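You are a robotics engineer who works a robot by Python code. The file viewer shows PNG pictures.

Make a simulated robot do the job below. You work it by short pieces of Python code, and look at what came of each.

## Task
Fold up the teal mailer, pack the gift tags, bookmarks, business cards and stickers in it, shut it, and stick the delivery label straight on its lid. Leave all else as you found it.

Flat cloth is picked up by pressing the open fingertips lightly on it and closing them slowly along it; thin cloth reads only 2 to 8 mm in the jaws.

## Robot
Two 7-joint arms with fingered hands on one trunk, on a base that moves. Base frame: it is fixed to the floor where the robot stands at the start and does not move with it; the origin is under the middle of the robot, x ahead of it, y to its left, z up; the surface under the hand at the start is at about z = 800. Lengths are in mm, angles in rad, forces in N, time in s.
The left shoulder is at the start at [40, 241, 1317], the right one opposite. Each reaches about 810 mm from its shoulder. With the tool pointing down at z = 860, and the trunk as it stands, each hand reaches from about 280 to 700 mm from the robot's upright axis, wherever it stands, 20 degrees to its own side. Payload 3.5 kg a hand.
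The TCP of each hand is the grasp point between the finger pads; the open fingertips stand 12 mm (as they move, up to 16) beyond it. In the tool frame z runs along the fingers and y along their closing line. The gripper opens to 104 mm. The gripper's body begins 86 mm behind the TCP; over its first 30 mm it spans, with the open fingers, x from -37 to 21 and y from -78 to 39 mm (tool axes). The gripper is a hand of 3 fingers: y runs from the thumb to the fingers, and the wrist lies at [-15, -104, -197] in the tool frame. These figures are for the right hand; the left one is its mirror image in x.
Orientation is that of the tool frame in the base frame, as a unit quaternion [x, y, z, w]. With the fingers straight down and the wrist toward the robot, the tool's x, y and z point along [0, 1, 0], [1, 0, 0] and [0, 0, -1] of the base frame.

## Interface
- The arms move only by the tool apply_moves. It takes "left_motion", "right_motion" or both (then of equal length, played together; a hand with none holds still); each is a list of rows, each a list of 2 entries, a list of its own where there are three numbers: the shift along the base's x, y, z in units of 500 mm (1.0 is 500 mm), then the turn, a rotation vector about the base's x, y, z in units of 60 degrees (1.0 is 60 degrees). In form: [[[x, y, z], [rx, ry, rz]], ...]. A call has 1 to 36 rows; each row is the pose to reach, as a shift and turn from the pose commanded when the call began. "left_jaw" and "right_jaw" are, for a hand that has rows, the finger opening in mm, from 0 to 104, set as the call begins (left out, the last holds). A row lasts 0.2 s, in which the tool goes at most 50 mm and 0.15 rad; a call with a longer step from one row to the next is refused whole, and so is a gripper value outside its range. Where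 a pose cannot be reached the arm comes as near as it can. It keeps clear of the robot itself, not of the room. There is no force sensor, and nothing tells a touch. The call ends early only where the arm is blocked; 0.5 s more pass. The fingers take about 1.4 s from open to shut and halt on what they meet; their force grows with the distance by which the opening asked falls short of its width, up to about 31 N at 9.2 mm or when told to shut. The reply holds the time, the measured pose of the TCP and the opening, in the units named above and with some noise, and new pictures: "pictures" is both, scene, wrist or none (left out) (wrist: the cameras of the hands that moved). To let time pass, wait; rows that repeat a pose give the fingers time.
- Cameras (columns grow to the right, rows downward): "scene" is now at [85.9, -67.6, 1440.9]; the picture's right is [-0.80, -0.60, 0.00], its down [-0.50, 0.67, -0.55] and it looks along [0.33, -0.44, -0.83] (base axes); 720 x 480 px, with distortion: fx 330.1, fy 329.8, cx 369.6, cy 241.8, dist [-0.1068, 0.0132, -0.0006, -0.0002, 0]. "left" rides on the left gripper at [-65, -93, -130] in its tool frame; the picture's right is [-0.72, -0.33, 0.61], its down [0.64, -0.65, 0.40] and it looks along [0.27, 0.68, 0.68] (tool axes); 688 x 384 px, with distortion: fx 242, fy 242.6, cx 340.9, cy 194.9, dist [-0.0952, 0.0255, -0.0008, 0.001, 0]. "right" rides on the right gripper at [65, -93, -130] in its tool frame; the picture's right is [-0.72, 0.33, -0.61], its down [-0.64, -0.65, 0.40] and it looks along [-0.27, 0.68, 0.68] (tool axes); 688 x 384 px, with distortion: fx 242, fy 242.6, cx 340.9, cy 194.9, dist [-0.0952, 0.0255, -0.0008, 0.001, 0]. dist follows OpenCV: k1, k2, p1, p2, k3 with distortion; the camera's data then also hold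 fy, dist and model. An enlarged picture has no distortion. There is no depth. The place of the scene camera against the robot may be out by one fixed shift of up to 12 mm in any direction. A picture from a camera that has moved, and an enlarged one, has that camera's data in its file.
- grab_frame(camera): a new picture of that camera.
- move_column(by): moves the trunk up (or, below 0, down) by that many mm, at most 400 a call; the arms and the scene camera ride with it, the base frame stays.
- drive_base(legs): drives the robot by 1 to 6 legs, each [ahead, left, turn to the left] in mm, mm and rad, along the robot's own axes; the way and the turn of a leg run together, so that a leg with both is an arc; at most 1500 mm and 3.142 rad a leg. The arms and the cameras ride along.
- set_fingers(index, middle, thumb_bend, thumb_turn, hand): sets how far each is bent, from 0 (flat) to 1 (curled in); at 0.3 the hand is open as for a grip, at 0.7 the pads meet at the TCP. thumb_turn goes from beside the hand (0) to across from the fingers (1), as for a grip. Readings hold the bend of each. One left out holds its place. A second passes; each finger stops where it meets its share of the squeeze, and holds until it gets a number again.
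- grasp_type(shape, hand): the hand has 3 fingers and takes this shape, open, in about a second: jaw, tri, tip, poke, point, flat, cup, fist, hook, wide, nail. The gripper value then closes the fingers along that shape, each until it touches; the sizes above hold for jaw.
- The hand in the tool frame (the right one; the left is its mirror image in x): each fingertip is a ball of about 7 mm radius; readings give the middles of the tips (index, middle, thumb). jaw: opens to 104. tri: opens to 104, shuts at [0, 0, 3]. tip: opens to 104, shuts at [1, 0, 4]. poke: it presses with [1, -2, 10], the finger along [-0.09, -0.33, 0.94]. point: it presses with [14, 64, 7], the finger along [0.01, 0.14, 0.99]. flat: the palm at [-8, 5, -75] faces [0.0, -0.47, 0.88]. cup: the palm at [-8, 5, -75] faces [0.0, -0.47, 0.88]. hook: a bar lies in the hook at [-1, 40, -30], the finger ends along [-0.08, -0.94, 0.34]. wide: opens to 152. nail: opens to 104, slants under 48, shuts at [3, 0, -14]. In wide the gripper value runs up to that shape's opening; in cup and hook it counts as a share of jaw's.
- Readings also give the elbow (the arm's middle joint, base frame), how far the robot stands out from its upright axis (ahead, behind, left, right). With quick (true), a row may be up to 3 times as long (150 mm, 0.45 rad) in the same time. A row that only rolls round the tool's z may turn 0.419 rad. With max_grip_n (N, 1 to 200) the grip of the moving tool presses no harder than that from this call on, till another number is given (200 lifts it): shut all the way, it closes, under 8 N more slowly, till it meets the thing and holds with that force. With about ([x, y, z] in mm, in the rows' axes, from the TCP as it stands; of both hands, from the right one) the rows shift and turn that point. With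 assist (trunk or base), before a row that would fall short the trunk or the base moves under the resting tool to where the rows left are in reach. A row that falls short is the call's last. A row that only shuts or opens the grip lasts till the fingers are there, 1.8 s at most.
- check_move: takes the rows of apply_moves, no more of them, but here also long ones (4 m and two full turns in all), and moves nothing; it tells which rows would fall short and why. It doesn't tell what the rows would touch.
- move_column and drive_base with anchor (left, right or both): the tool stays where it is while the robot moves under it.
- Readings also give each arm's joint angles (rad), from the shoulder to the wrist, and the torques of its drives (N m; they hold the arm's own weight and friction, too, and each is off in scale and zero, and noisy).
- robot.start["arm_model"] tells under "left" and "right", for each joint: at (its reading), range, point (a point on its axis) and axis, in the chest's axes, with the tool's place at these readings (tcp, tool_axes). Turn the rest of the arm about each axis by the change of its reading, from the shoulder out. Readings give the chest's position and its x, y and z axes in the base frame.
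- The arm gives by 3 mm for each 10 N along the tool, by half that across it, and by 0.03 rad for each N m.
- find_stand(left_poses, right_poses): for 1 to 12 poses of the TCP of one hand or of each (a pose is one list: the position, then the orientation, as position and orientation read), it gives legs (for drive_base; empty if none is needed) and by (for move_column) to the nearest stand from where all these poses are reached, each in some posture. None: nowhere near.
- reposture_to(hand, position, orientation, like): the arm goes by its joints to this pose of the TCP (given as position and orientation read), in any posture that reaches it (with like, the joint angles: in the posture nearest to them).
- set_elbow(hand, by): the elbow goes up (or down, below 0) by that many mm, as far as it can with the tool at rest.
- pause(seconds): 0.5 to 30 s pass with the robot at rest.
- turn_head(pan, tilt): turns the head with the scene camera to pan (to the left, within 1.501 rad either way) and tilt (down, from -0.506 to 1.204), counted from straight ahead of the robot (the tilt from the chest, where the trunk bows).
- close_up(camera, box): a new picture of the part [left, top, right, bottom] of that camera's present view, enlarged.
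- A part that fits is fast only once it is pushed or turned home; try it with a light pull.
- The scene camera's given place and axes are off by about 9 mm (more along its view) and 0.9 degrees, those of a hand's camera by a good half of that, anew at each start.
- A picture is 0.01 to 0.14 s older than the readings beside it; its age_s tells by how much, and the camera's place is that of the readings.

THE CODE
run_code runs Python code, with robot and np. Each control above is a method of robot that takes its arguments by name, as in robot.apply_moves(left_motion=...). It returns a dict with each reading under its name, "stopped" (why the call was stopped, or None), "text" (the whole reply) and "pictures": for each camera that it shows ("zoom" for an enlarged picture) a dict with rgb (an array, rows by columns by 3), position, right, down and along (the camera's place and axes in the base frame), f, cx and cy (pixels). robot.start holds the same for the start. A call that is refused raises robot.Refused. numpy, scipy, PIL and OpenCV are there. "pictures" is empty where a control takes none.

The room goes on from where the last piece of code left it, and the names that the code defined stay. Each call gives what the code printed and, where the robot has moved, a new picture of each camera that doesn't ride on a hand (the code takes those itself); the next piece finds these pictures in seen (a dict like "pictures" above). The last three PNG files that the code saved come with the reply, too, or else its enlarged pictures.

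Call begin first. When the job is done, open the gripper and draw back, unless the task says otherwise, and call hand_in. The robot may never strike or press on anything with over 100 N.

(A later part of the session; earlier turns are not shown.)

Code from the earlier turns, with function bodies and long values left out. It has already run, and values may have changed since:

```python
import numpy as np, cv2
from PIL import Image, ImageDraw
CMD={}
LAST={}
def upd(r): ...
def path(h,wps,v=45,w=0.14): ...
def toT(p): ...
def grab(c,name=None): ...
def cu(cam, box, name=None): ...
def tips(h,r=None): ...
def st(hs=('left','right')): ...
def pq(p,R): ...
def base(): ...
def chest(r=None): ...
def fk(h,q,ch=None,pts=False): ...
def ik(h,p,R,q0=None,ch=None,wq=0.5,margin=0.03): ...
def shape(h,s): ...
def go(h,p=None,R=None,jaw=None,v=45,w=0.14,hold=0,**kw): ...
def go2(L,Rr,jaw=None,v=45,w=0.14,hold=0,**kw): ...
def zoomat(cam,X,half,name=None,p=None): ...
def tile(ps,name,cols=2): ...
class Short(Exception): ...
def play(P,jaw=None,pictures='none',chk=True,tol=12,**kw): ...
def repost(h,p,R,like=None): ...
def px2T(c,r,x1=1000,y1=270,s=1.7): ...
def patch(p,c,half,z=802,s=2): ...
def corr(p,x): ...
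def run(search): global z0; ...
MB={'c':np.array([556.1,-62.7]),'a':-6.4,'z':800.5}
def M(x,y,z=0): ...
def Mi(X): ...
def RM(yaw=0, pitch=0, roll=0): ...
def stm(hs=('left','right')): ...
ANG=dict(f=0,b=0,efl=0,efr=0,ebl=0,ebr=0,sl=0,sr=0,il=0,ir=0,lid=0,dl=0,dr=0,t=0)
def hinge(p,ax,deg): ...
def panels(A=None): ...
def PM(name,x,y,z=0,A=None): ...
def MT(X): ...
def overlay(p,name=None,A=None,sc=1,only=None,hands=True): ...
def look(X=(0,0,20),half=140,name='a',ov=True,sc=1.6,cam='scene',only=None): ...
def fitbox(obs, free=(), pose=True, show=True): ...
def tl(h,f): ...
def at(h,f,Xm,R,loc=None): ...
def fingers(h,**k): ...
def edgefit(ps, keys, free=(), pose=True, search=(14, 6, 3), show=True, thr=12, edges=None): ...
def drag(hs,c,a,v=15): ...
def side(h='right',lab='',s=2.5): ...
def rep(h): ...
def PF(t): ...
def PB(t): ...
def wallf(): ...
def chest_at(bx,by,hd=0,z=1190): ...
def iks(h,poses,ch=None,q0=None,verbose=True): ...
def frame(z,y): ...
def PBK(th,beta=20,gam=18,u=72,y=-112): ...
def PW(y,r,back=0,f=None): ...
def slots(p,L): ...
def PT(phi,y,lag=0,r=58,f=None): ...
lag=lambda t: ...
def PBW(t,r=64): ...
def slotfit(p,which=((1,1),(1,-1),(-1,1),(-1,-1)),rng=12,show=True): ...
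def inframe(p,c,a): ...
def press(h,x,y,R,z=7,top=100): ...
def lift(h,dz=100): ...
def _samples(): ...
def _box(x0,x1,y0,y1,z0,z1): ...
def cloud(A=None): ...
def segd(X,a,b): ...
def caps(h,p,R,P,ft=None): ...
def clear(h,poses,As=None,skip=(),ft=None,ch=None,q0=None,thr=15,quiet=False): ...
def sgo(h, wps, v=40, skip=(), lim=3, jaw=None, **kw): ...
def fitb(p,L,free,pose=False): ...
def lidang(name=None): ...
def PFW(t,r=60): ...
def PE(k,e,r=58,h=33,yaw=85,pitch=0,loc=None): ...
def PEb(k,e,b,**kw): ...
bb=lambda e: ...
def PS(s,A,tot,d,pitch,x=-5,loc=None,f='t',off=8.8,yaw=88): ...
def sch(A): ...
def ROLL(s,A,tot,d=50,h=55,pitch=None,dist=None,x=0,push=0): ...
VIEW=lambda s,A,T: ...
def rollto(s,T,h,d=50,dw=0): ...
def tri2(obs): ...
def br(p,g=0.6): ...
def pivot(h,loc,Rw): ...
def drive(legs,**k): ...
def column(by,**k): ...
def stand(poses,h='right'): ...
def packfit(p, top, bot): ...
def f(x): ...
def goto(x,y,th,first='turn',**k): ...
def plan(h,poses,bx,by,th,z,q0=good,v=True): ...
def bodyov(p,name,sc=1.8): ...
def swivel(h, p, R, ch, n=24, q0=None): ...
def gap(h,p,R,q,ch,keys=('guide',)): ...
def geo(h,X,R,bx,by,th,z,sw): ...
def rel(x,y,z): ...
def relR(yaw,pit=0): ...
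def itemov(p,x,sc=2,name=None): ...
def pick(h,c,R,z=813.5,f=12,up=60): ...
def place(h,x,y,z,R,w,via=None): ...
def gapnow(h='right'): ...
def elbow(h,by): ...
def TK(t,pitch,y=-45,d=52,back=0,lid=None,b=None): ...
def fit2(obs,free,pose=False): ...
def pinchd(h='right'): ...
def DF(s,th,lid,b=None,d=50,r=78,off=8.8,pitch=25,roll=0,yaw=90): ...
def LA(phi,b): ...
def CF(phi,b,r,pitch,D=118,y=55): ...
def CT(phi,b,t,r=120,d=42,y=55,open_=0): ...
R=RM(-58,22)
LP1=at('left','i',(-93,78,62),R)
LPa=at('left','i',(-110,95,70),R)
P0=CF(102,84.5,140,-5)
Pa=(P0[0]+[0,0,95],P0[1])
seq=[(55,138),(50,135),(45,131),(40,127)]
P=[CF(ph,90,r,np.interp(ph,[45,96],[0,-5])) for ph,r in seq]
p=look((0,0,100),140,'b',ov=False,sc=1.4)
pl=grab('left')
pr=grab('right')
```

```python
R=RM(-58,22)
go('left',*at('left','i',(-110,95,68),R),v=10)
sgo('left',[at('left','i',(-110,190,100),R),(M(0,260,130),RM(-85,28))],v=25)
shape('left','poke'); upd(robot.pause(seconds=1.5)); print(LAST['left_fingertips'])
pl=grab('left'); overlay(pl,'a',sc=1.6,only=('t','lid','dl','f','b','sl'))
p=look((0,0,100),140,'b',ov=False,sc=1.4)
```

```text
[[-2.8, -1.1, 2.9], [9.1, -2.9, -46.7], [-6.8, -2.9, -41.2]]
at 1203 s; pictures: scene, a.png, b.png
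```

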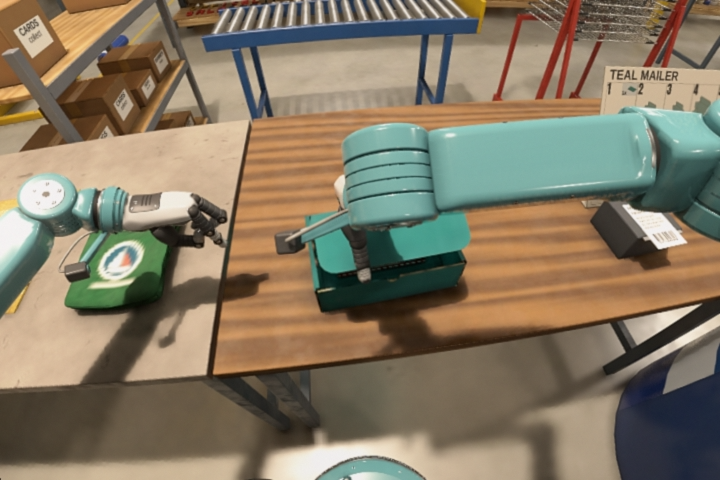

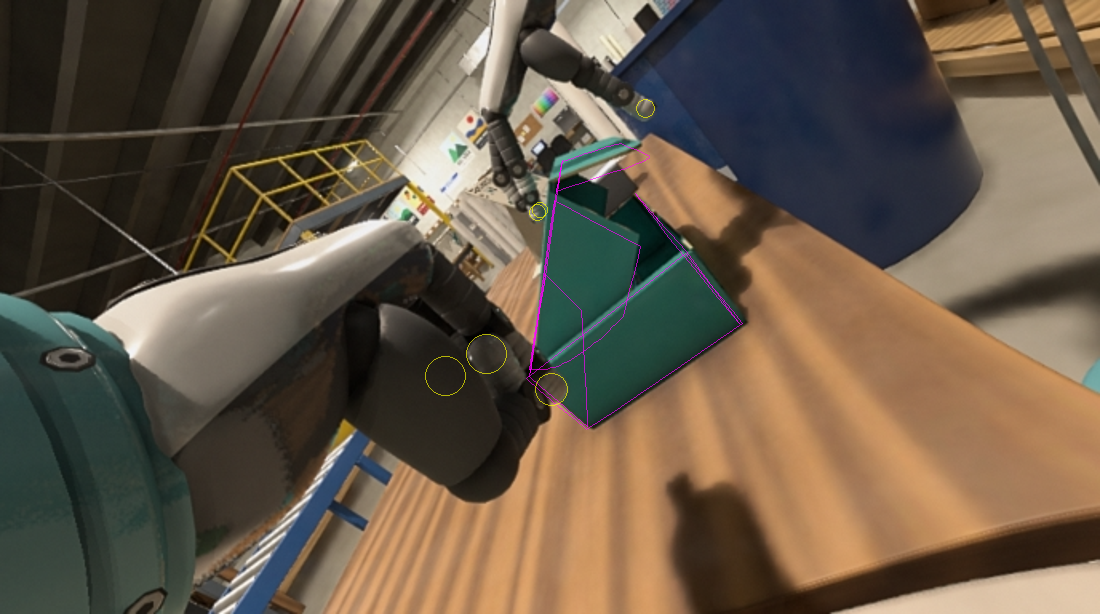

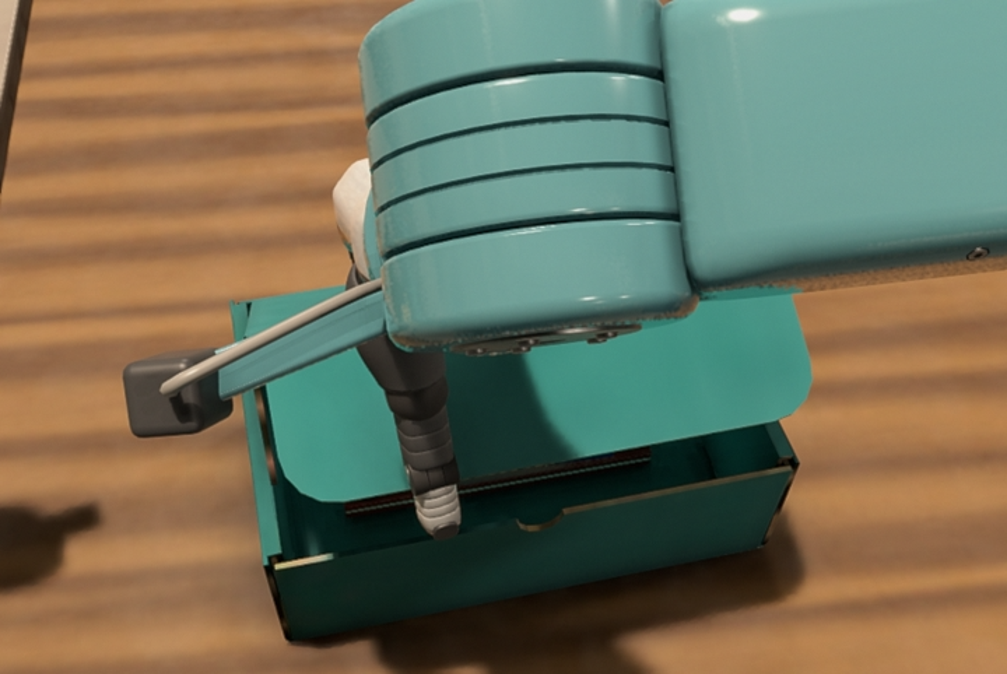

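```python
pl['sc']=1.6
fit2([(p,275,566,'f',-159,122),(p,792,466,'f',-159,-122),(p,516,521,'f',-159,11),(p,563,511,'f',-159,-11),(p,288,641,'base',-81,125),(p,765,546,'base',-81,-125),(p,231,301,'sl',82,203.5),(p,328,502,'t',387,89),(p,790,417,'t',387,-89),
      (pl,592,429,'base',82,125),(pl,747,322,'base',-82,125),(pl,640,238,'dl',284.5,183),(pl,551,177,'lid',315,114.5)],('f','lid','t'),pose=True)
print(180-ANG['b']-ANG['lid'])
R=RM(-90,30)
LB=at('left','i',(91,68,52),R); LBa=at('left','i',(102,75,56),R); LBb=at('left','i',(104,160,70),R)
iks('left',[LBb,LBa,LB]); clear('left',path('left',[LBb,LBa,LB],15),thr=15)
```

```text
box [487.9 -82.1] 4.02 {'f': 88.6, 'lid': 49.4, 't': 51.7} res mm [0.4 1.5 0.4 0.3 0.5 1.8 0.8 4.3 2.3 0.7 2.9 1.2 4.7]
40.566883736365995
l e 0.0 margin 0.74 j6 [ 0.87  0.49 -0.49  0.88  1.85 -1.26 -1.51] elb [ 312.  322. 1035.] wr [585. 275. 994.]
l e 0.0 margin 0.71 j2 [ 0.93  0.31 -0.55  0.77  1.78 -1.15 -1.52] elb [ 325.  266. 1035.] wr [589. 190. 980.]
l e 0.0 margin 0.72 j2 [ 0.89  0.32 -0.56  0.85  1.77 -1.12 -1.48] elb [ 317.  270. 1026.] wr [578. 183. 976.]
left ik err 0.0 margin 0.72 close: [('thb1', 'sl', -4, 16), ('thb2', 'sl', -1, 16), ('thb2', 'b', 0, 16), ('thb1', 'ebl', 0, 16), ('thb1', 'b', 0, 16), ('thb2', 'ebl', 0, 16), ('thb2', 'lid', 0, 16), ('thb2', 'dl', 1, 16), ('idx2', 'lid', 2, 16), ('idx2', 'b', 2, 16), ('thb2', 'il', 3, 16), ('thb1', 'il', 3, 16), ('thb1', 'lid', 7, 16), ('thb1', 'dl', 7, 16), ('idx1', 'lid', 9, 16), ('idx1', 'b', 10, 16), ('idx2', 'sl', 14, 11)]
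at 1203 s; pictures: none, as the robot has not moved
```

```python
R=RM(-99,26)
LB=at('left','i',(90.5,72,56),R); LBa=at('left','i',(99,78,58),R); LBb=at('left','i',(102,160,72),R)
iks('left',[LBb,LBa,LB]); clear('left',path('left',[LBb,LBa,LB],15),thr=10)
sgo('left',[(M(70,230,110),RM(-95,26)),LBb,LBa],v=20,lim=3)
go('left',*LB,v=3); rep('left')
pl=grab('left'); overlay(pl,'a',sc=1.6,only=('t','lid','dl','f','b','sl'))
pr=grab('right'); overlay(pr,'b',sc=1.6,only=('t','lid','dl','f','b','sl'))
```

```text
l e 0.0 margin 0.57 j6 [ 1.02  0.42 -0.55  0.66  1.79 -1.43 -1.63] elb [ 339.  295. 1063.] wr [ 612.  263. 1009.]
l e 0.0 margin 0.44 j4 [ 1.1   0.23 -0.59  0.47  1.75 -1.33 -1.67] elb [ 351.  234. 1072.] wr [615. 181. 995.]
l e 0.0 margin 0.56 j4 [ 1.05  0.25 -0.6   0.59  1.74 -1.3  -1.61] elb [ 343.  242. 1059.] wr [607. 175. 993.]
left ik err 0.0 margin 0.44 close: [('idx2', 'lid', 1, 16), ('idx2', 'b', 1, 16), ('thb1', 'sl', 5, 16), ('thb2', 'sl', 8, 16), ('thb1', 'b', 9, 16), ('thb1', 'ebl', 9, 16), ('thb2', 'b', 10, 16)]
l [[90.4, 72.4, 57.3], [105.8, 93.6, 101.1], [89.8, 93.8, 96.1]] err [-0.1  0.4  1.3] [15.66, 0.77, 1.16, 3.48, 0.57, -0.28, 0.23] [0.71, 0.93, 1.0, 1.0]
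at 1207 s; pictures: scene, a.png, b.png
```

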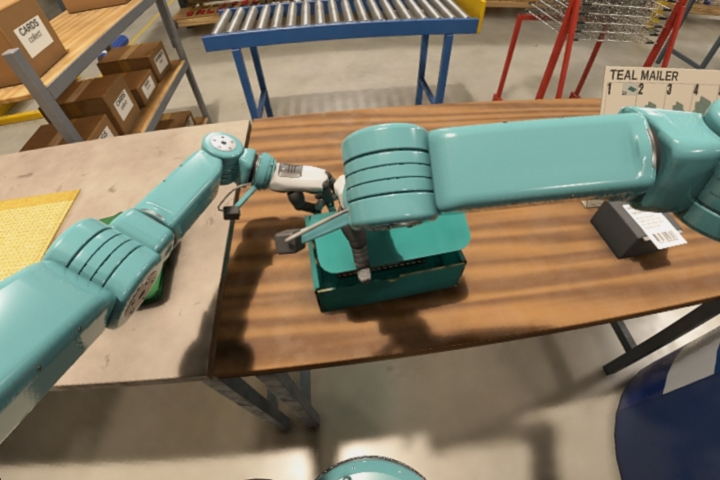

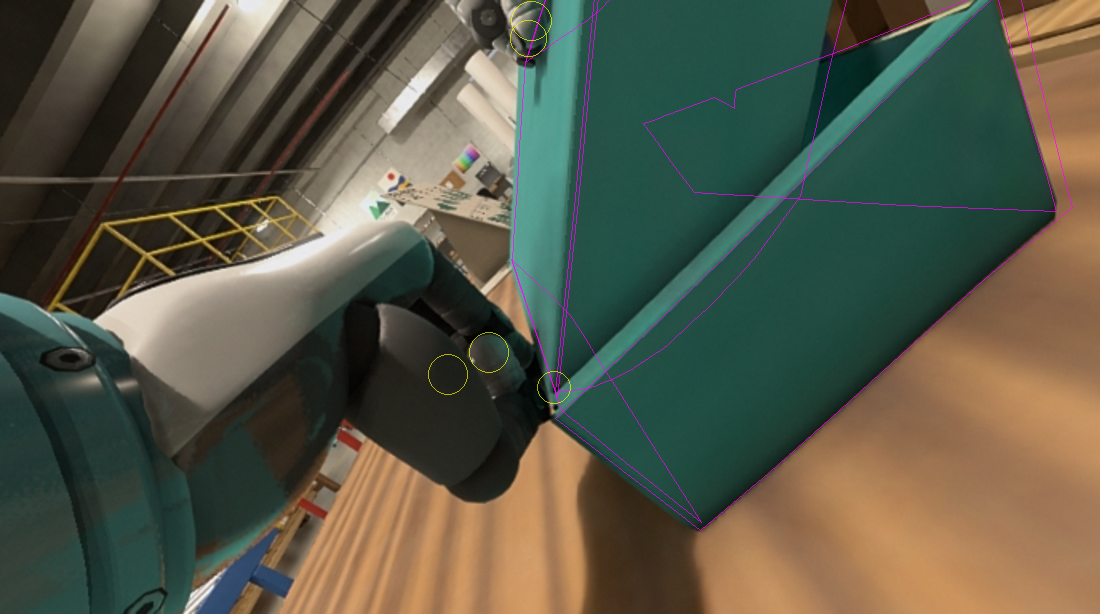

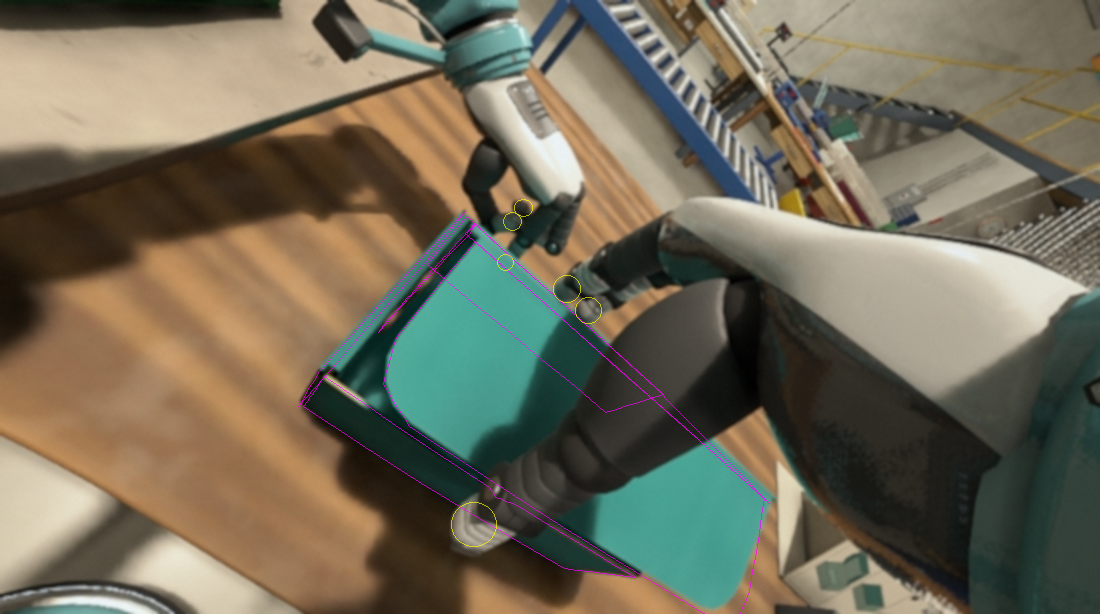

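```python
for t in (45,55,65,75,85,95,103):
    P,w,pit=CT(38,89,t,r=122,d=48); print(t,Mi(P[0]).round(1),round(w,1),round(pit,1))
def ctto(phi,t,r=122,d=48,open_=0,b=89):
    P,w,pit=CT(phi,b,t,r=r,d=d,open_=open_); go('right',*P,jaw=w,v=4,w=0.05); print(phi,t,round(w,1),LAST['right_grip_width'],end=' '); rep('right')
P,w,pit=CT(38,89,45,r=122,d=48)
go('right',*CF(39,89,122,-3,D=104),jaw=90,v=4,w=0.05)
for t in (45,55,63,71,79): ctto(38,t)
rep('left')
ANG.update(LA(38,89)); ANG['t']=77
pr=grab('right'); overlay(pr,'b',sc=1.6,only=('t','lid','dl','f','b','sl'))
pl=grab('left'); overlay(pl,'a',sc=1.2,only=('t','lid','dl','f','b','sl'))
```

```text
45 [-48.5  55.  169.5] 68.5 -11.9
55 [-48.7  55.  165.4] 66.8 -6.1
65 [-48.1  55.  161.2] 64.5 -0.2
75 [-46.8  55.  157.3] 61.6 5.7
85 [-44.9  55.  153.7] 58.2 11.8
95 [-42.4  55.  150.5] 54.3 17.9
103 [-40.1  55.  148.2] 50.7 22.9
38 45 68.5 87.0 r [[-3.6, 62.2, 154.7], [2.5, 45.2, 154.7], [-89.2, 55.4, 173.0]] err [1.  0.7 0.1] [9.35, 0.36, 5.32, 1.21, -0.27, 0.18, 0.02] [0.39, 0.36, 0.38, 0.99]
38 55 66.8 71.8 r [[-8.8, 61.5, 156.8], [-8.9, 44.5, 157.0], [-91.6, 55.2, 166.7]] err [-0.2  0.3 -0.5] [9.05, -0.1, 5.71, 0.79, -0.27, 0.16, 0.01] [0.44, 0.44, 0.42, 0.99]
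38 63 65.0 58.4 r [[-14.0, 61.5, 158.4], [-11.2, 44.0, 157.6], [-85.9, 55.4, 160.8]] err [0.7 0.1 0.5] [8.75, -0.59, 5.28, 0.57, -0.52, 0.23, 0.02] [0.49, 0.48, 0.46, 1.0]
38 71 62.9 63.1 r [[-13.2, 60.6, 158.3], [-10.2, 44.0, 157.3], [-90.0, 54.5, 155.0]] err [-1.2 -0.   0.9] [8.72, -0.32, 5.48, 0.68, -0.97, -0.03, 0.0] [0.48, 0.46, 0.45, 1.0]
38 79 60.3 60.9 r [[-10.6, 61.0, 159.3], [-10.6, 44.1, 159.2], [-85.7, 55.5, 148.6]] err [-1.5 -0.2  1.9] [8.26, 0.55, 4.91, 0.39, -0.98, -0.12, 0.01] [0.47, 0.47, 0.47, 0.99]
l [[89.8, 68.5, 56.4], [105.1, 92.6, 100.2], [89.0, 92.8, 95.3]] err [-0.9 -0.5  0.4] [15.89, 1.73, 1.68, 3.71, 0.51, -0.01, 0.31] [0.71, 0.93, 1.0, 1.0]
at 1214 s; pictures: scene, b.png, a.png
```

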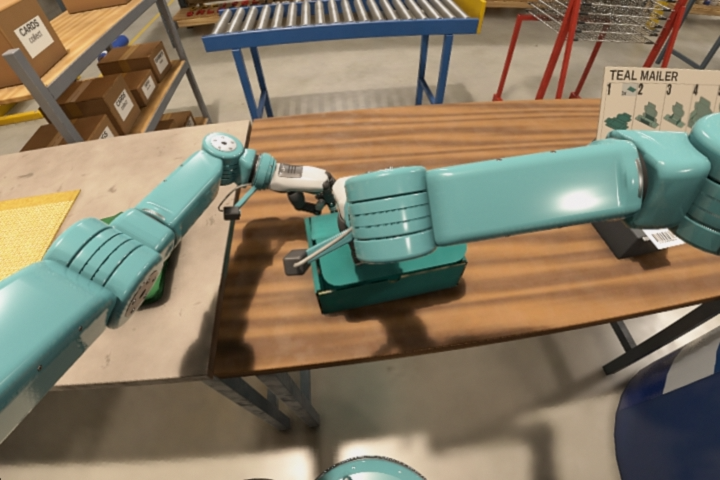

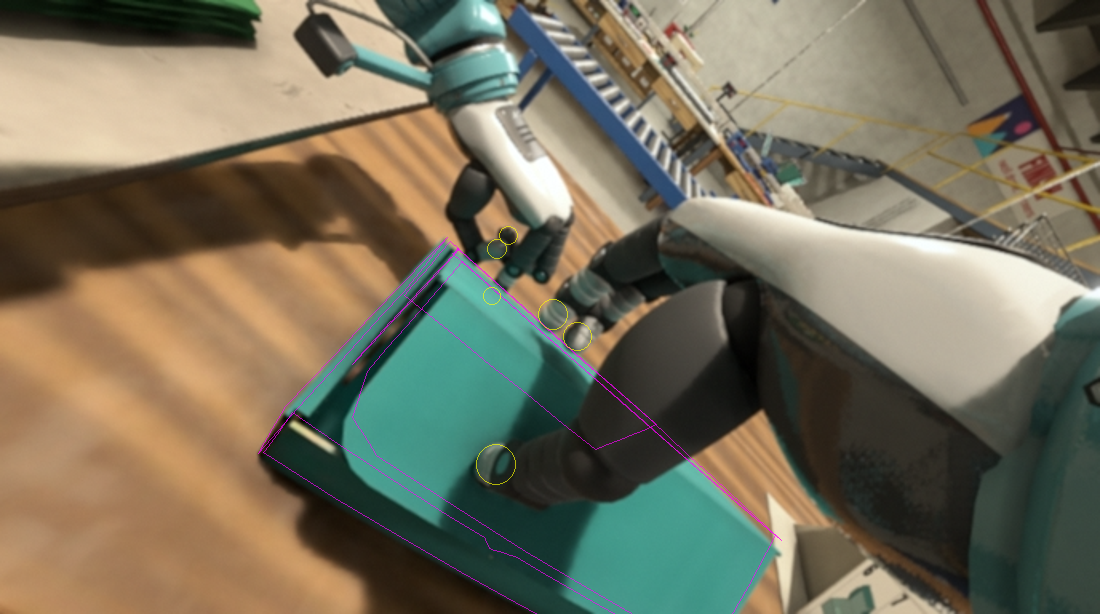

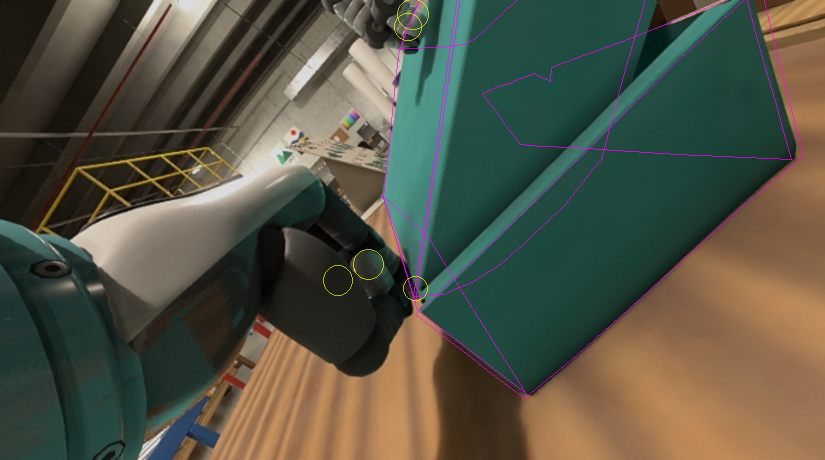

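```python
for t in (87,95,103): ctto(38,t)
rep('left')
ANG.update(LA(35,89)); ANG['t']=100
pr=grab('right'); Image.fromarray(br(pr,0.7)).resize((1100,614),Image.BICUBIC).save('b.png'); overlay(pr,'c',sc=1.6,only=('t','lid','dl','f','b','sl'))
pl=grab('left'); overlay(pl,'a',sc=1.2,only=('t','lid','dl','f','b','sl'))
```

```text
38 87 57.5 57.8 r [[-11.8, 60.4, 156.6], [-10.0, 43.8, 157.5], [-82.6, 54.6, 141.5]] err [-2.2 -0.1  0.1] [8.01, 0.11, 4.89, 0.32, -0.98, -0.12, 0.01] [0.48, 0.48, 0.48, 1.0]
38 95 54.3 56.0 r [[-12.3, 62.6, 156.0], [-11.8, 44.4, 156.6], [-80.1, 55.8, 134.5]] err [-2.8  1.  -1.4] [8.49, -0.46, 5.0, 0.39, -1.12, 0.05, 0.05] [0.49, 0.5, 0.48, 1.0]
38 103 50.7 52.4 r [[-9.8, 61.3, 157.6], [-9.7, 44.1, 158.2], [-71.1, 56.0, 132.4]] err [-0.5  0.   0.9] [8.22, 0.33, 5.08, 0.57, -1.23, -0.14, 0.04] [0.51, 0.51, 0.5, 1.0]
l [[90.0, 68.5, 56.5], [105.2, 92.7, 100.3], [89.1, 92.8, 95.3]] err [-0.8 -0.6  0.5] [14.65, 0.88, 1.29, 4.2, 0.67, -0.46, 0.41] [0.71, 0.93, 1.0, 1.0]
at 1216 s; pictures: scene, b.png, c.png, a.png
```

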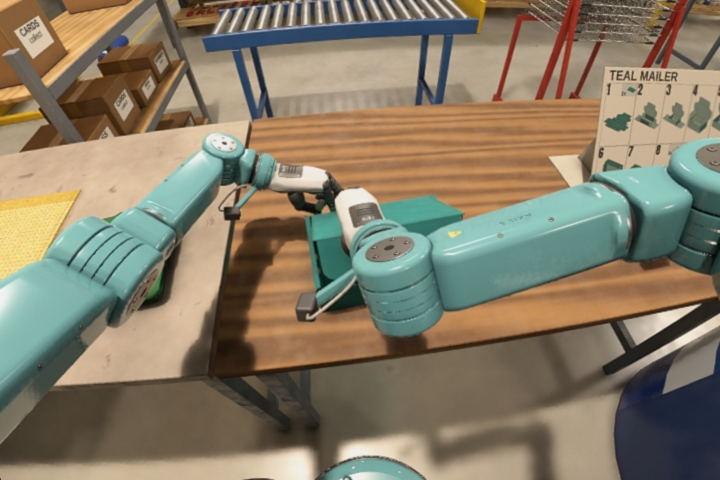

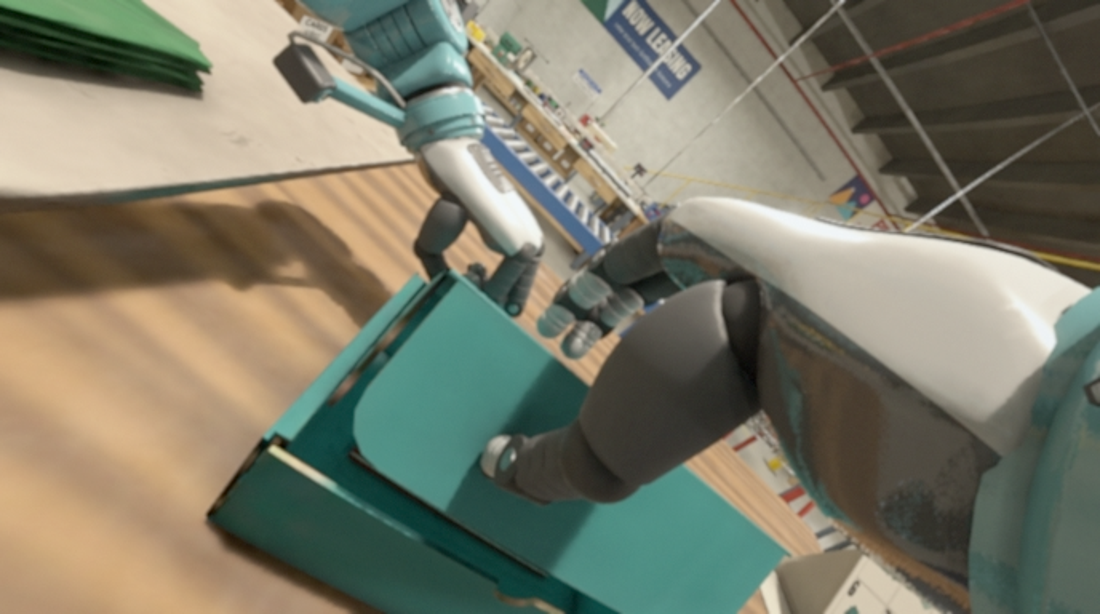

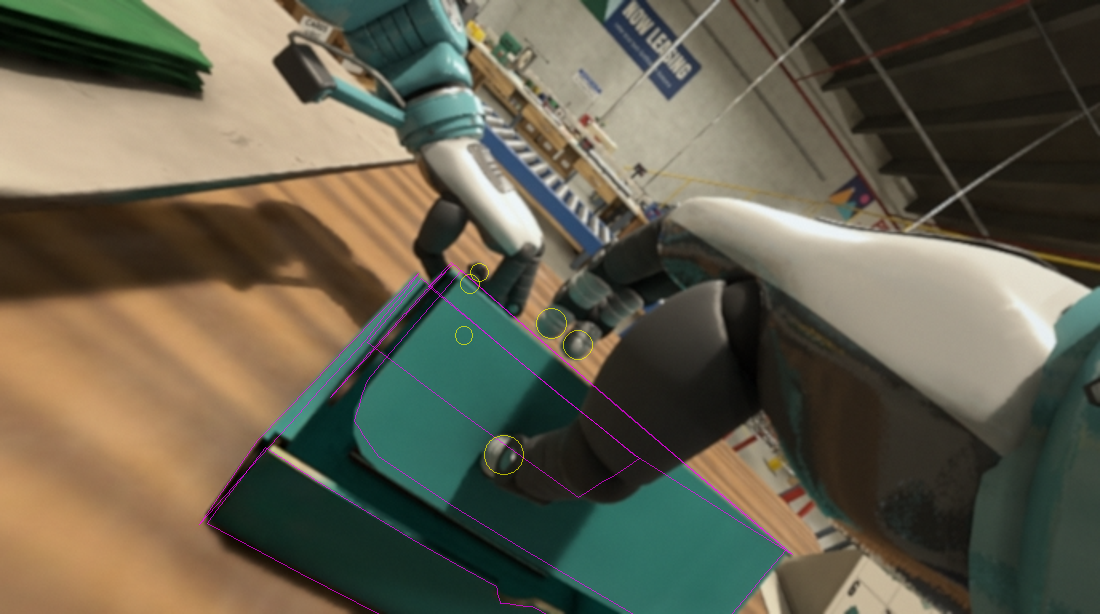

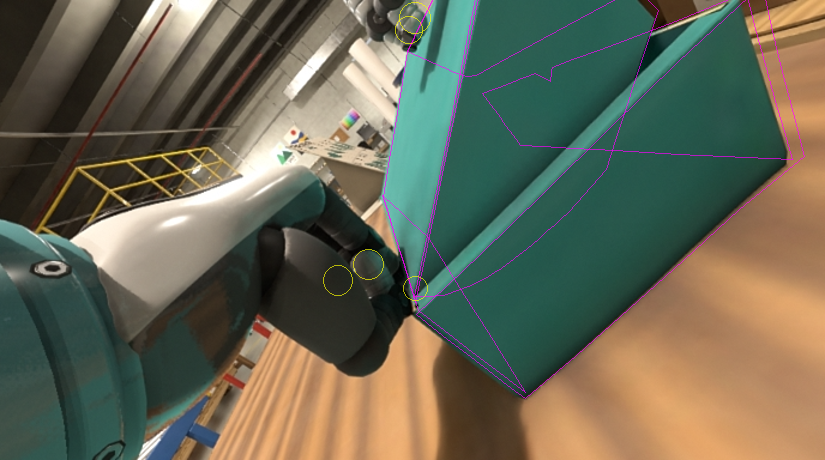

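```python
ims=[]
w0=CT(38,89,103,r=122,d=48)[1]
for ph in (34,30,26):
    P,w,pit=CT(ph,89,103,r=122,d=48); go('right',*P,v=3,w=0.04,hold=1); print(ph,LAST['right_grip_width'],end=' '); rep('right')
    ims.append(br(zoomat('right',M(-80,75,80),150),0.7))
ims.append(br(grab('left'),0.7))
tile(ims,'a')
```

```text
34 50.7 r [[-16.5, 61.6, 149.1], [-16.5, 44.4, 149.7], [-74.7, 55.7, 121.0]] err [-1.8  0.3 -1.1] [8.28, -0.13, 4.99, 0.43, -1.22, -0.28, 0.02] [0.51, 0.51, 0.51, 1.0]
30 51.4 r [[-21.4, 59.1, 143.5], [-21.5, 41.9, 144.2], [-77.5, 53.7, 111.5]] err [-1.8 -1.9  0.3] [8.32, -0.16, 4.53, 0.74, -0.98, -0.32, 0.01] [0.51, 0.51, 0.51, 1.0]
26 51.3 r [[-25.7, 60.5, 139.0], [-25.6, 43.0, 138.6], [-79.4, 53.3, 101.6]] err [-2.  -0.5  1.7] [6.76, -0.34, 3.45, 0.49, -0.43, -0.04, 0.05] [0.5, 0.5, 0.52, 1.0]
at 1221 s; pictures: scene, a.png
```

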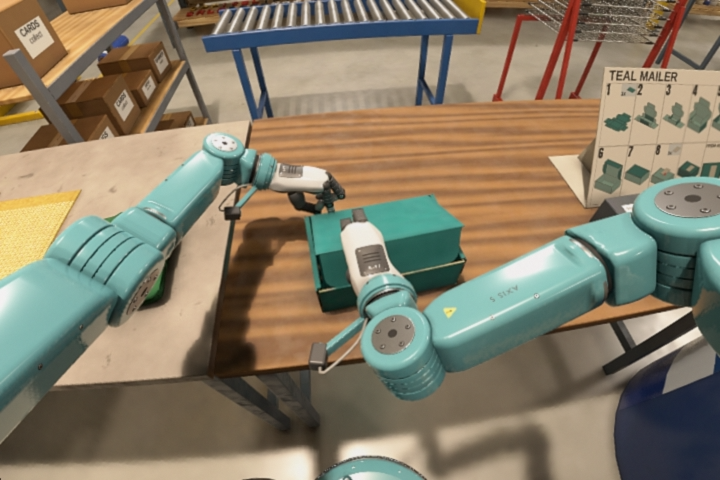

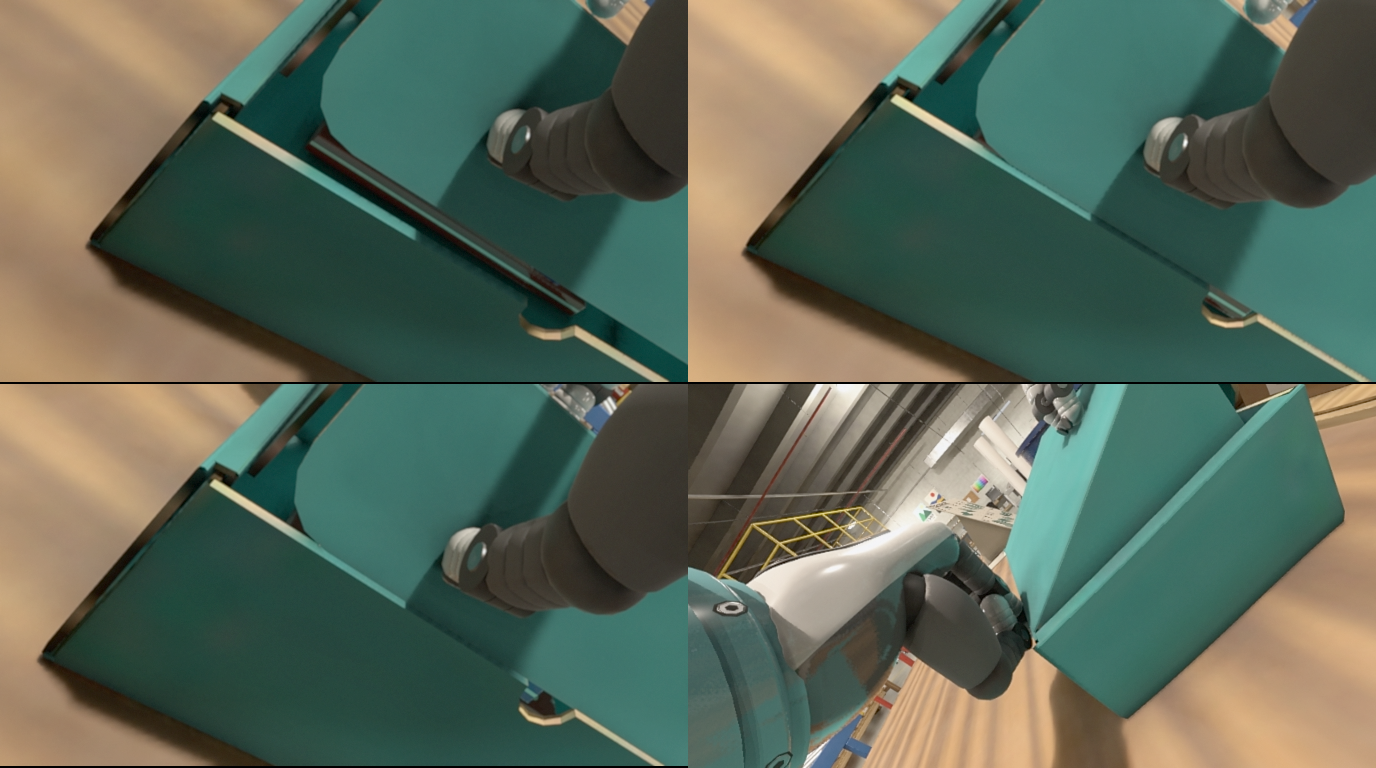

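```python
z1=zoomat('right',M(-80,95,78),50); z2=zoomat('right',M(-82,0,75),40); z3=zoomat('scene',M(-80,-95,80),30); z4=zoomat('scene',M(-80,100,80),30)
tile([br(z1,0.6),br(z2,0.6),br(z3,0.6),br(z4,0.6)],'a')
print(Mi(z1['position']),Mi(z3['position']))
```

```text
[-198.192  115.18   172.518] [-350.456   90.733  530.88 ]
at 1221 s; pictures: a.png
```

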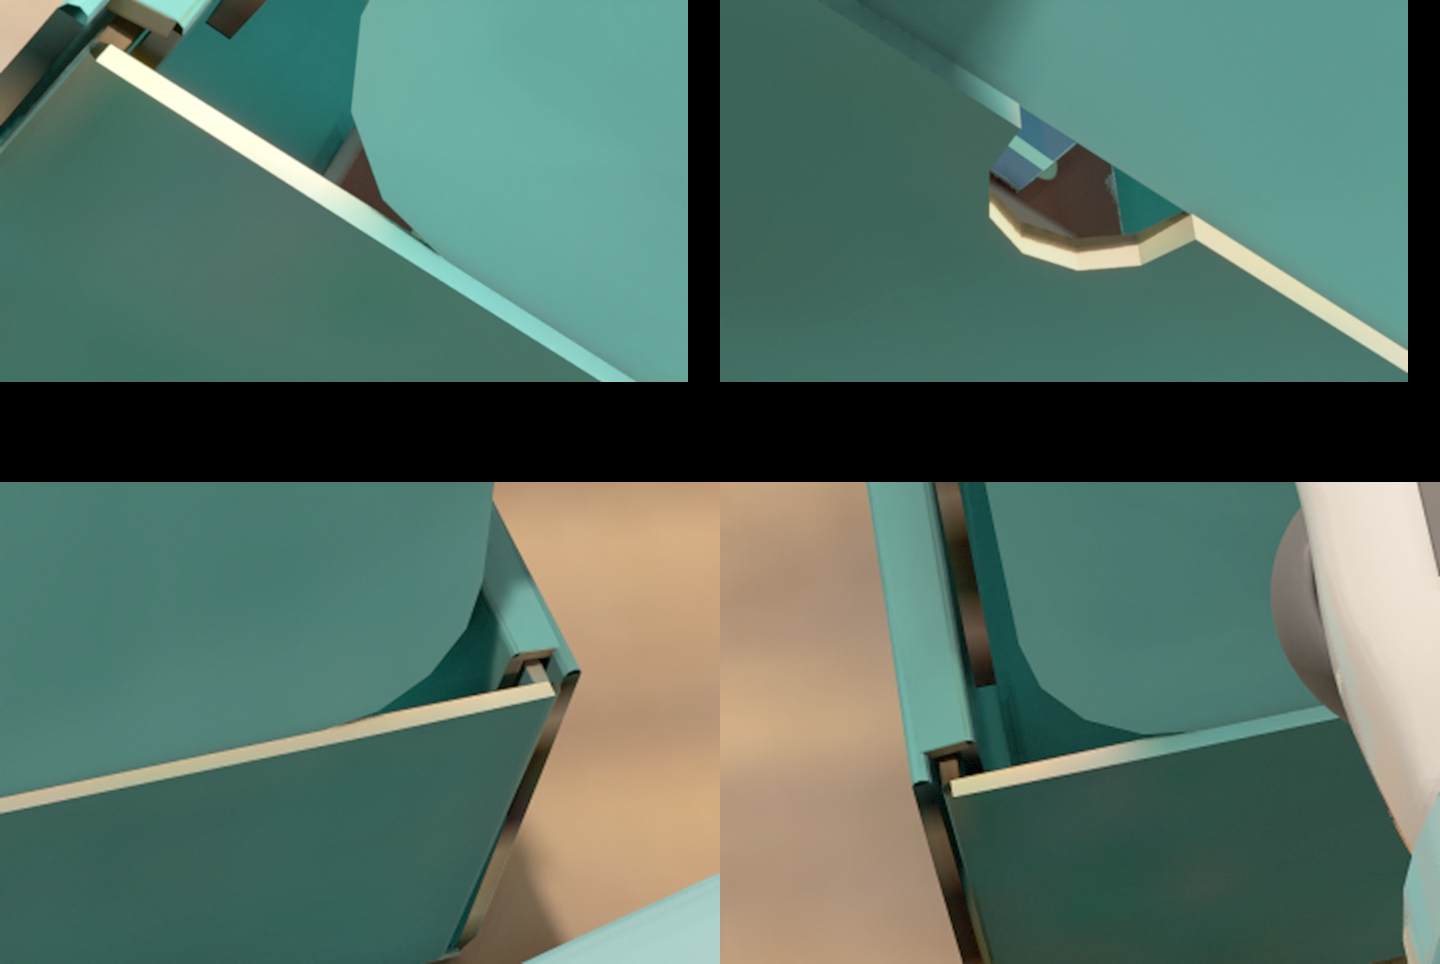

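```python
ims=[]
P,w,pit=CT(29,89,103,r=122,d=48); go('right',*P,v=3,w=0.04); rep('right')
P,w,pit=CT(29,89,110,r=122,d=48); print(w,pit); go('right',*P,jaw=w,v=2,w=0.03,hold=1); rep('right')
ims+=[br(zoomat('right',M(-80,95,78),60),0.6),br(zoomat('scene',M(-80,-95,80),30),0.6)]
P,w,pit=CT(25,89,110,r=122,d=47); go('right',*P,v=2,w=0.03,hold=1); rep('right'); rep('left')
ims+=[br(zoomat('right',M(-80,95,78),60),0.6),br(zoomat('scene',M(-80,-95,80),30),0.6)]
tile(ims,'a')
```

```text
r [[-22.3, 61.3, 141.2], [-22.3, 44.0, 141.7], [-80.1, 55.3, 107.6]] err [-1.9  0.3 -0.8] [8.19, -0.55, 5.12, 2.05, -1.24, -0.02, 0.09] [0.51, 0.5, 0.5, 1.0]
47.43005879118522 36.370842651028276
r [[-22.9, 61.4, 141.2], [-21.7, 44.2, 142.6], [-71.4, 55.7, 106.5]] err [-1.1  0.7  0.8] [8.05, -0.42, 4.82, 1.68, -0.83, -0.23, 0.0] [0.53, 0.52, 0.53, 1.0]
r [[-25.7, 61.4, 133.5], [-25.0, 45.0, 134.6], [-75.8, 55.3, 94.2]] err [-1.4  0.6 -0.6] [7.56, -0.52, 4.95, 1.63, -1.25, -0.16, 0.02] [0.52, 0.52, 0.52, 1.0]
l [[90.1, 71.9, 57.3], [105.5, 93.6, 100.8], [90.1, 94.0, 95.5]] err [-0.3  0.3  1. ] [14.8, 0.92, 1.13, 4.04, 0.58, -0.52, 0.33] [0.71, 0.93, 1.0, 1.0]
at 1225 s; pictures: scene, a.png
```

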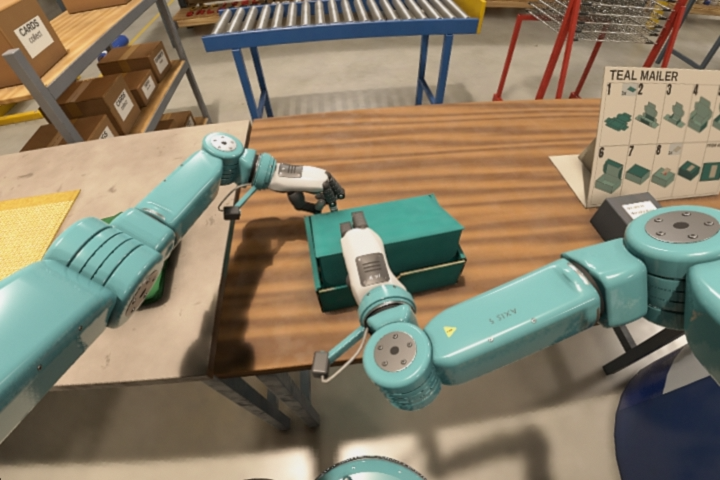

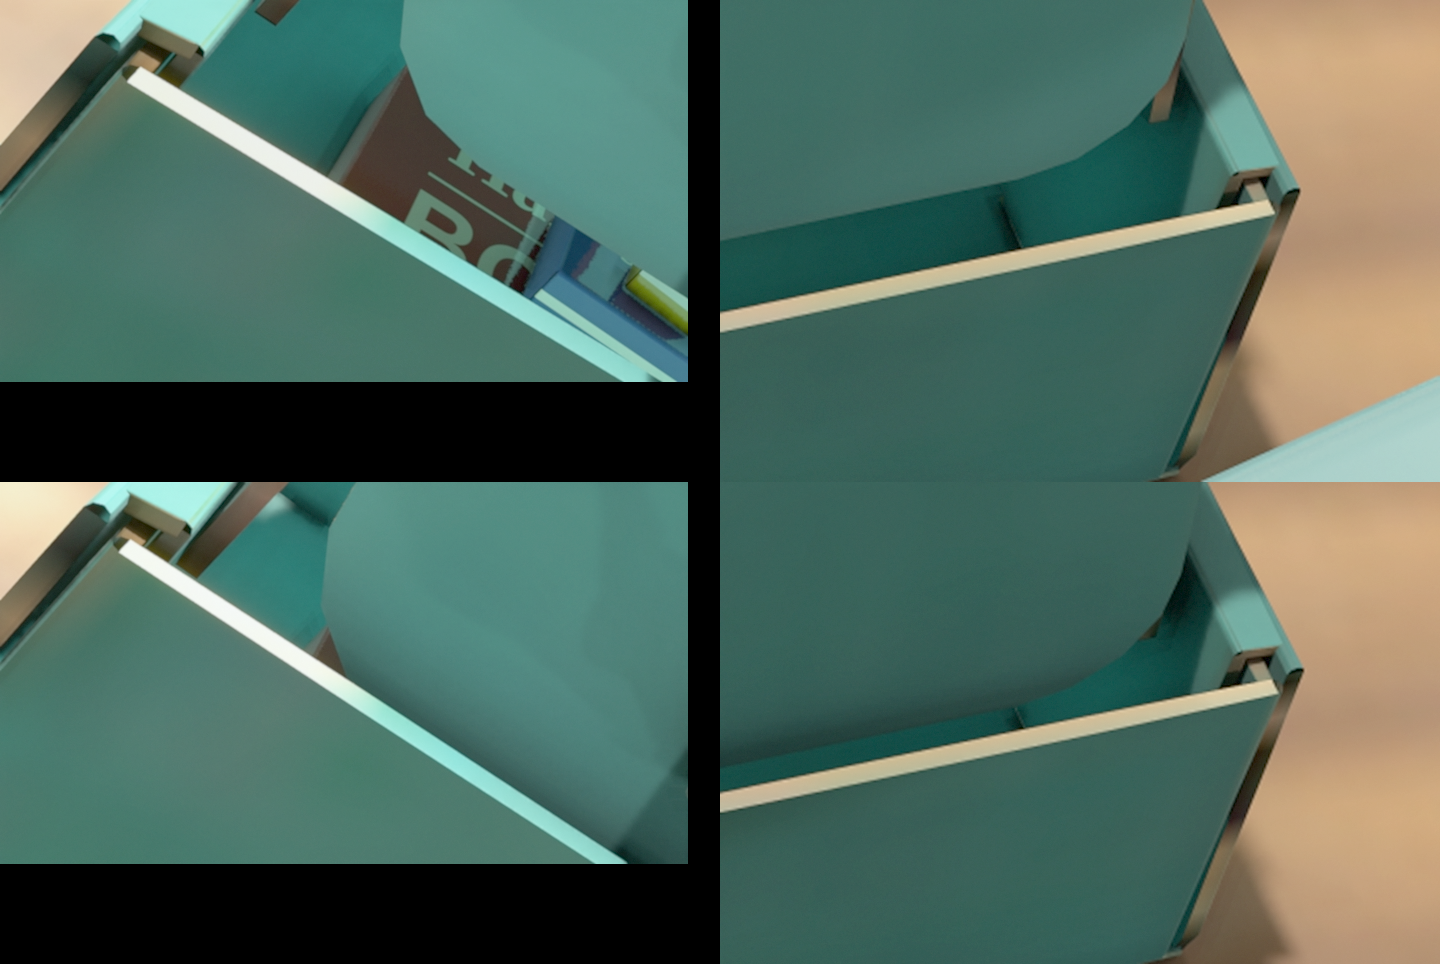

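```python
import time,inspect
import glob,re
src={}
for fn in sorted(glob.glob('/workdir/runs/start0/lib*.py'),key=lambda s:int(re.findall(r'lib(\d*)',s)[0] or 0)):
    t=open(fn).read()
    for m in re.finditer(r'^def (\w+)\(.*?(?=^\S|\Z)',t,flags=re.S|re.M):
        src[m.group(1)]=m.group(0)
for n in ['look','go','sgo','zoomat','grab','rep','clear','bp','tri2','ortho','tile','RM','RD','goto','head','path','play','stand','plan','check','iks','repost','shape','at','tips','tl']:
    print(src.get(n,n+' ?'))
```

```text
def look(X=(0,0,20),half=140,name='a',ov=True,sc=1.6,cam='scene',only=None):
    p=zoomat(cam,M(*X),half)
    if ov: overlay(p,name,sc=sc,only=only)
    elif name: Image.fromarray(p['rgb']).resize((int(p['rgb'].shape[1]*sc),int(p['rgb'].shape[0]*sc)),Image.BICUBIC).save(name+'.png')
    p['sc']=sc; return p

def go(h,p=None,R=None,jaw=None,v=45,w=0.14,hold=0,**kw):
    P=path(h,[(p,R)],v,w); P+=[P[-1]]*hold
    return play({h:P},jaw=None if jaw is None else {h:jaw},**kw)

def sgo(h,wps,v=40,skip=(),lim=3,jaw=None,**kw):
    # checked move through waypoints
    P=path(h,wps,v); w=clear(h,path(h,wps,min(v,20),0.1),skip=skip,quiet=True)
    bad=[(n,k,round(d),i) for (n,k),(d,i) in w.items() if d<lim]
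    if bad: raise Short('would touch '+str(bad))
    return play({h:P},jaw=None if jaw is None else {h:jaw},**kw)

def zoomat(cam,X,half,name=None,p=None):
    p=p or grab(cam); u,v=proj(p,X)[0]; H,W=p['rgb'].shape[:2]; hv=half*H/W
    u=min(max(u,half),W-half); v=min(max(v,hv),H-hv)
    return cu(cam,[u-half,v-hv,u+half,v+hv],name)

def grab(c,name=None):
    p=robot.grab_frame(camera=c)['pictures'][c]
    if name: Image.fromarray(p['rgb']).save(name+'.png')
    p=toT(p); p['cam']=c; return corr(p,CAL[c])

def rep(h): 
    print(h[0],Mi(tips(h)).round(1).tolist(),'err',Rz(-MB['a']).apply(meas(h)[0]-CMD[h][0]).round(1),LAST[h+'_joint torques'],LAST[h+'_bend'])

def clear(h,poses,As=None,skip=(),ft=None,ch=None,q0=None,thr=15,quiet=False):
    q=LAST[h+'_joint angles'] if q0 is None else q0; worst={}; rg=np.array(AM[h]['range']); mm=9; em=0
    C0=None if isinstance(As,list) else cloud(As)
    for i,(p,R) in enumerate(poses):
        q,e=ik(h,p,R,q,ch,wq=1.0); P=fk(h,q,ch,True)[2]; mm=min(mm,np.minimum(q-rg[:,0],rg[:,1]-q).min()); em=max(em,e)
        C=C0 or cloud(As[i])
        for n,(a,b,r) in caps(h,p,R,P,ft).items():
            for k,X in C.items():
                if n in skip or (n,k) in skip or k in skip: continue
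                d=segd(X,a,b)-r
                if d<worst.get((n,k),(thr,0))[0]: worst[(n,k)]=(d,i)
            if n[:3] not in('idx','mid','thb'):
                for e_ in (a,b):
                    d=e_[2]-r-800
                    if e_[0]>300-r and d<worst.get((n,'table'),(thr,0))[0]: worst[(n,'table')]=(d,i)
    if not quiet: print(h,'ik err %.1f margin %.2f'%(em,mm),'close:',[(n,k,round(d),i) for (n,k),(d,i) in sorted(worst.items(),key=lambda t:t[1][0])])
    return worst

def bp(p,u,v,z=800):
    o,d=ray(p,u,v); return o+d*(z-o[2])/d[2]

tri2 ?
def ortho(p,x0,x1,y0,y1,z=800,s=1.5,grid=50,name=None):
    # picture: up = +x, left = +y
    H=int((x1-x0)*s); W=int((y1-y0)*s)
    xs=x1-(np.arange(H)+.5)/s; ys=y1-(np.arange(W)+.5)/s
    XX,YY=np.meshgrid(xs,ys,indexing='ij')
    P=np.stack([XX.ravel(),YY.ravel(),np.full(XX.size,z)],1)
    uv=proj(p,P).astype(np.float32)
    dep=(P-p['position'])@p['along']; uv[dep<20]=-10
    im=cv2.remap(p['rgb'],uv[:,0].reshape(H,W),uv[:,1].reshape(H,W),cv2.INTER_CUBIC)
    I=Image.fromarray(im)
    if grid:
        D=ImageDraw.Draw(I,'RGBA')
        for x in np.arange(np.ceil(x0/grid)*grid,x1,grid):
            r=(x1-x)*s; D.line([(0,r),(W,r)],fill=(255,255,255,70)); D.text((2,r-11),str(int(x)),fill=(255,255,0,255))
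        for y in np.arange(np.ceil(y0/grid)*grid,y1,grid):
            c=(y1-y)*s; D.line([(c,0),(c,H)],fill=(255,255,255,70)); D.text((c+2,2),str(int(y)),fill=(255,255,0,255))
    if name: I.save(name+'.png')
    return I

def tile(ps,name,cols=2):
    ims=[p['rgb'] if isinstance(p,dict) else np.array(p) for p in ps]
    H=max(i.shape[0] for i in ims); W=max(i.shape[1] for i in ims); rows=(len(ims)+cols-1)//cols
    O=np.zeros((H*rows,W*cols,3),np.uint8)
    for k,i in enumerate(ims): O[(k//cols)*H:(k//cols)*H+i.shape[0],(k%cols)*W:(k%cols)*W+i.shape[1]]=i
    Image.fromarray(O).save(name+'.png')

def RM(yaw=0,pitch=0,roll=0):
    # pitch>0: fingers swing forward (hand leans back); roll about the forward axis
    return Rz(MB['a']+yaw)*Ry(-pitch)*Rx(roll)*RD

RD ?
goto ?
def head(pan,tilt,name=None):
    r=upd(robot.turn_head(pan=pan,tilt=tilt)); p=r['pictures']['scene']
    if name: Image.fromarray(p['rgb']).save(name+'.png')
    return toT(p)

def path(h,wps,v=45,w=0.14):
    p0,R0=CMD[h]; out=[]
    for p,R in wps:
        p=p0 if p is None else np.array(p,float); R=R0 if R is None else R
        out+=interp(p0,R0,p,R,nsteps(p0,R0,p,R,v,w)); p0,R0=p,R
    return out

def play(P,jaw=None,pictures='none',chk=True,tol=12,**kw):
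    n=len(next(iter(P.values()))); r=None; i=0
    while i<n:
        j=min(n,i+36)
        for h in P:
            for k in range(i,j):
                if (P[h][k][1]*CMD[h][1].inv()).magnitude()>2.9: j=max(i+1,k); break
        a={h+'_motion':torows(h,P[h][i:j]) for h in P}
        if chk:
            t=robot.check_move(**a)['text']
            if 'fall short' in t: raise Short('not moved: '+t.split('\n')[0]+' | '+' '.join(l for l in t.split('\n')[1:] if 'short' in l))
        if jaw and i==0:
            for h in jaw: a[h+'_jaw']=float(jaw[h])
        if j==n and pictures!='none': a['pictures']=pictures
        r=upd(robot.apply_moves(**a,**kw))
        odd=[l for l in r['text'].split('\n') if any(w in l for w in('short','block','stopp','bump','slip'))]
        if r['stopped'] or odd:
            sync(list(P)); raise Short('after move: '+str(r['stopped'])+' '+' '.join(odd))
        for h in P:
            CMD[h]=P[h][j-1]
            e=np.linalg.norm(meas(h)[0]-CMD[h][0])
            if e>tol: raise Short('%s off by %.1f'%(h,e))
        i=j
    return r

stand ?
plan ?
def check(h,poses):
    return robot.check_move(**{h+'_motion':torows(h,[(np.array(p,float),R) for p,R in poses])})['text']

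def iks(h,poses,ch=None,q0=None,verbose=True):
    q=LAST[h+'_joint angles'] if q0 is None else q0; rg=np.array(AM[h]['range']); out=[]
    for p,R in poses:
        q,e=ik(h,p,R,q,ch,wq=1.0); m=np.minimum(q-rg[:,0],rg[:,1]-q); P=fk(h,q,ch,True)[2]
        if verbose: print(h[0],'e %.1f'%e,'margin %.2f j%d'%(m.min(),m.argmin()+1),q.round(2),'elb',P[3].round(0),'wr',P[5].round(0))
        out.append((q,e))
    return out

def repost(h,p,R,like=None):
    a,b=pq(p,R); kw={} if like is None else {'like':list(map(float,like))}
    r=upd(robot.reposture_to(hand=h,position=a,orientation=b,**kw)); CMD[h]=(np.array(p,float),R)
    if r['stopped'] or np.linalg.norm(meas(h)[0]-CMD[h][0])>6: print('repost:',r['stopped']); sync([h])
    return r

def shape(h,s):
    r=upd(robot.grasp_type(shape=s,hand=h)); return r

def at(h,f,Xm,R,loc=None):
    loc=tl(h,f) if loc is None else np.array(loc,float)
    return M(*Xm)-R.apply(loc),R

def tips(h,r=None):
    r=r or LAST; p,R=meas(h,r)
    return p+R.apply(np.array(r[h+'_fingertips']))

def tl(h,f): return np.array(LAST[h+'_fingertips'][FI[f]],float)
at 1225 s; pictures: none, as the robot has not moved
```

```python
a=look((-40,0,70),110,'a',ov=False,sc=1.5)
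pr=grab('right'); pl=grab('left'); tile([pr,pl],'b',cols=1)
rep('right'); rep('left'); print(ANG, MB)
```

```text
r [[-25.7, 61.4, 133.5], [-25.0, 45.0, 134.6], [-75.8, 55.3, 94.2]] err [-1.4  0.6 -0.6] [7.56, -0.52, 4.95, 1.63, -1.25, -0.16, 0.02] [0.52, 0.52, 0.52, 1.0]
l [[90.1, 71.9, 57.3], [105.5, 93.6, 100.8], [90.1, 94.0, 95.5]] err [-0.3  0.3  1. ] [14.8, 0.92, 1.13, 4.04, 0.58, -0.52, 0.33] [0.71, 0.93, 1.0, 1.0]
{'f': 88.570410917705, 'b': 89, 'efl': 91, 'efr': 91, 'ebl': 91, 'ebr': 91, 'sl': 88.96342377507261, 'sr': 90, 'il': 180, 'ir': 180, 'lid': 56, 'dl': 88.32348433722254, 'dr': 90.56709323524008, 't': 100, 'pl': 78, 'pr': 88} {'c': array([487.878, -82.062]), 'a': 4.0241105168249645, 'z': 802.0}
at 1225 s; pictures: a.png, b.png
```

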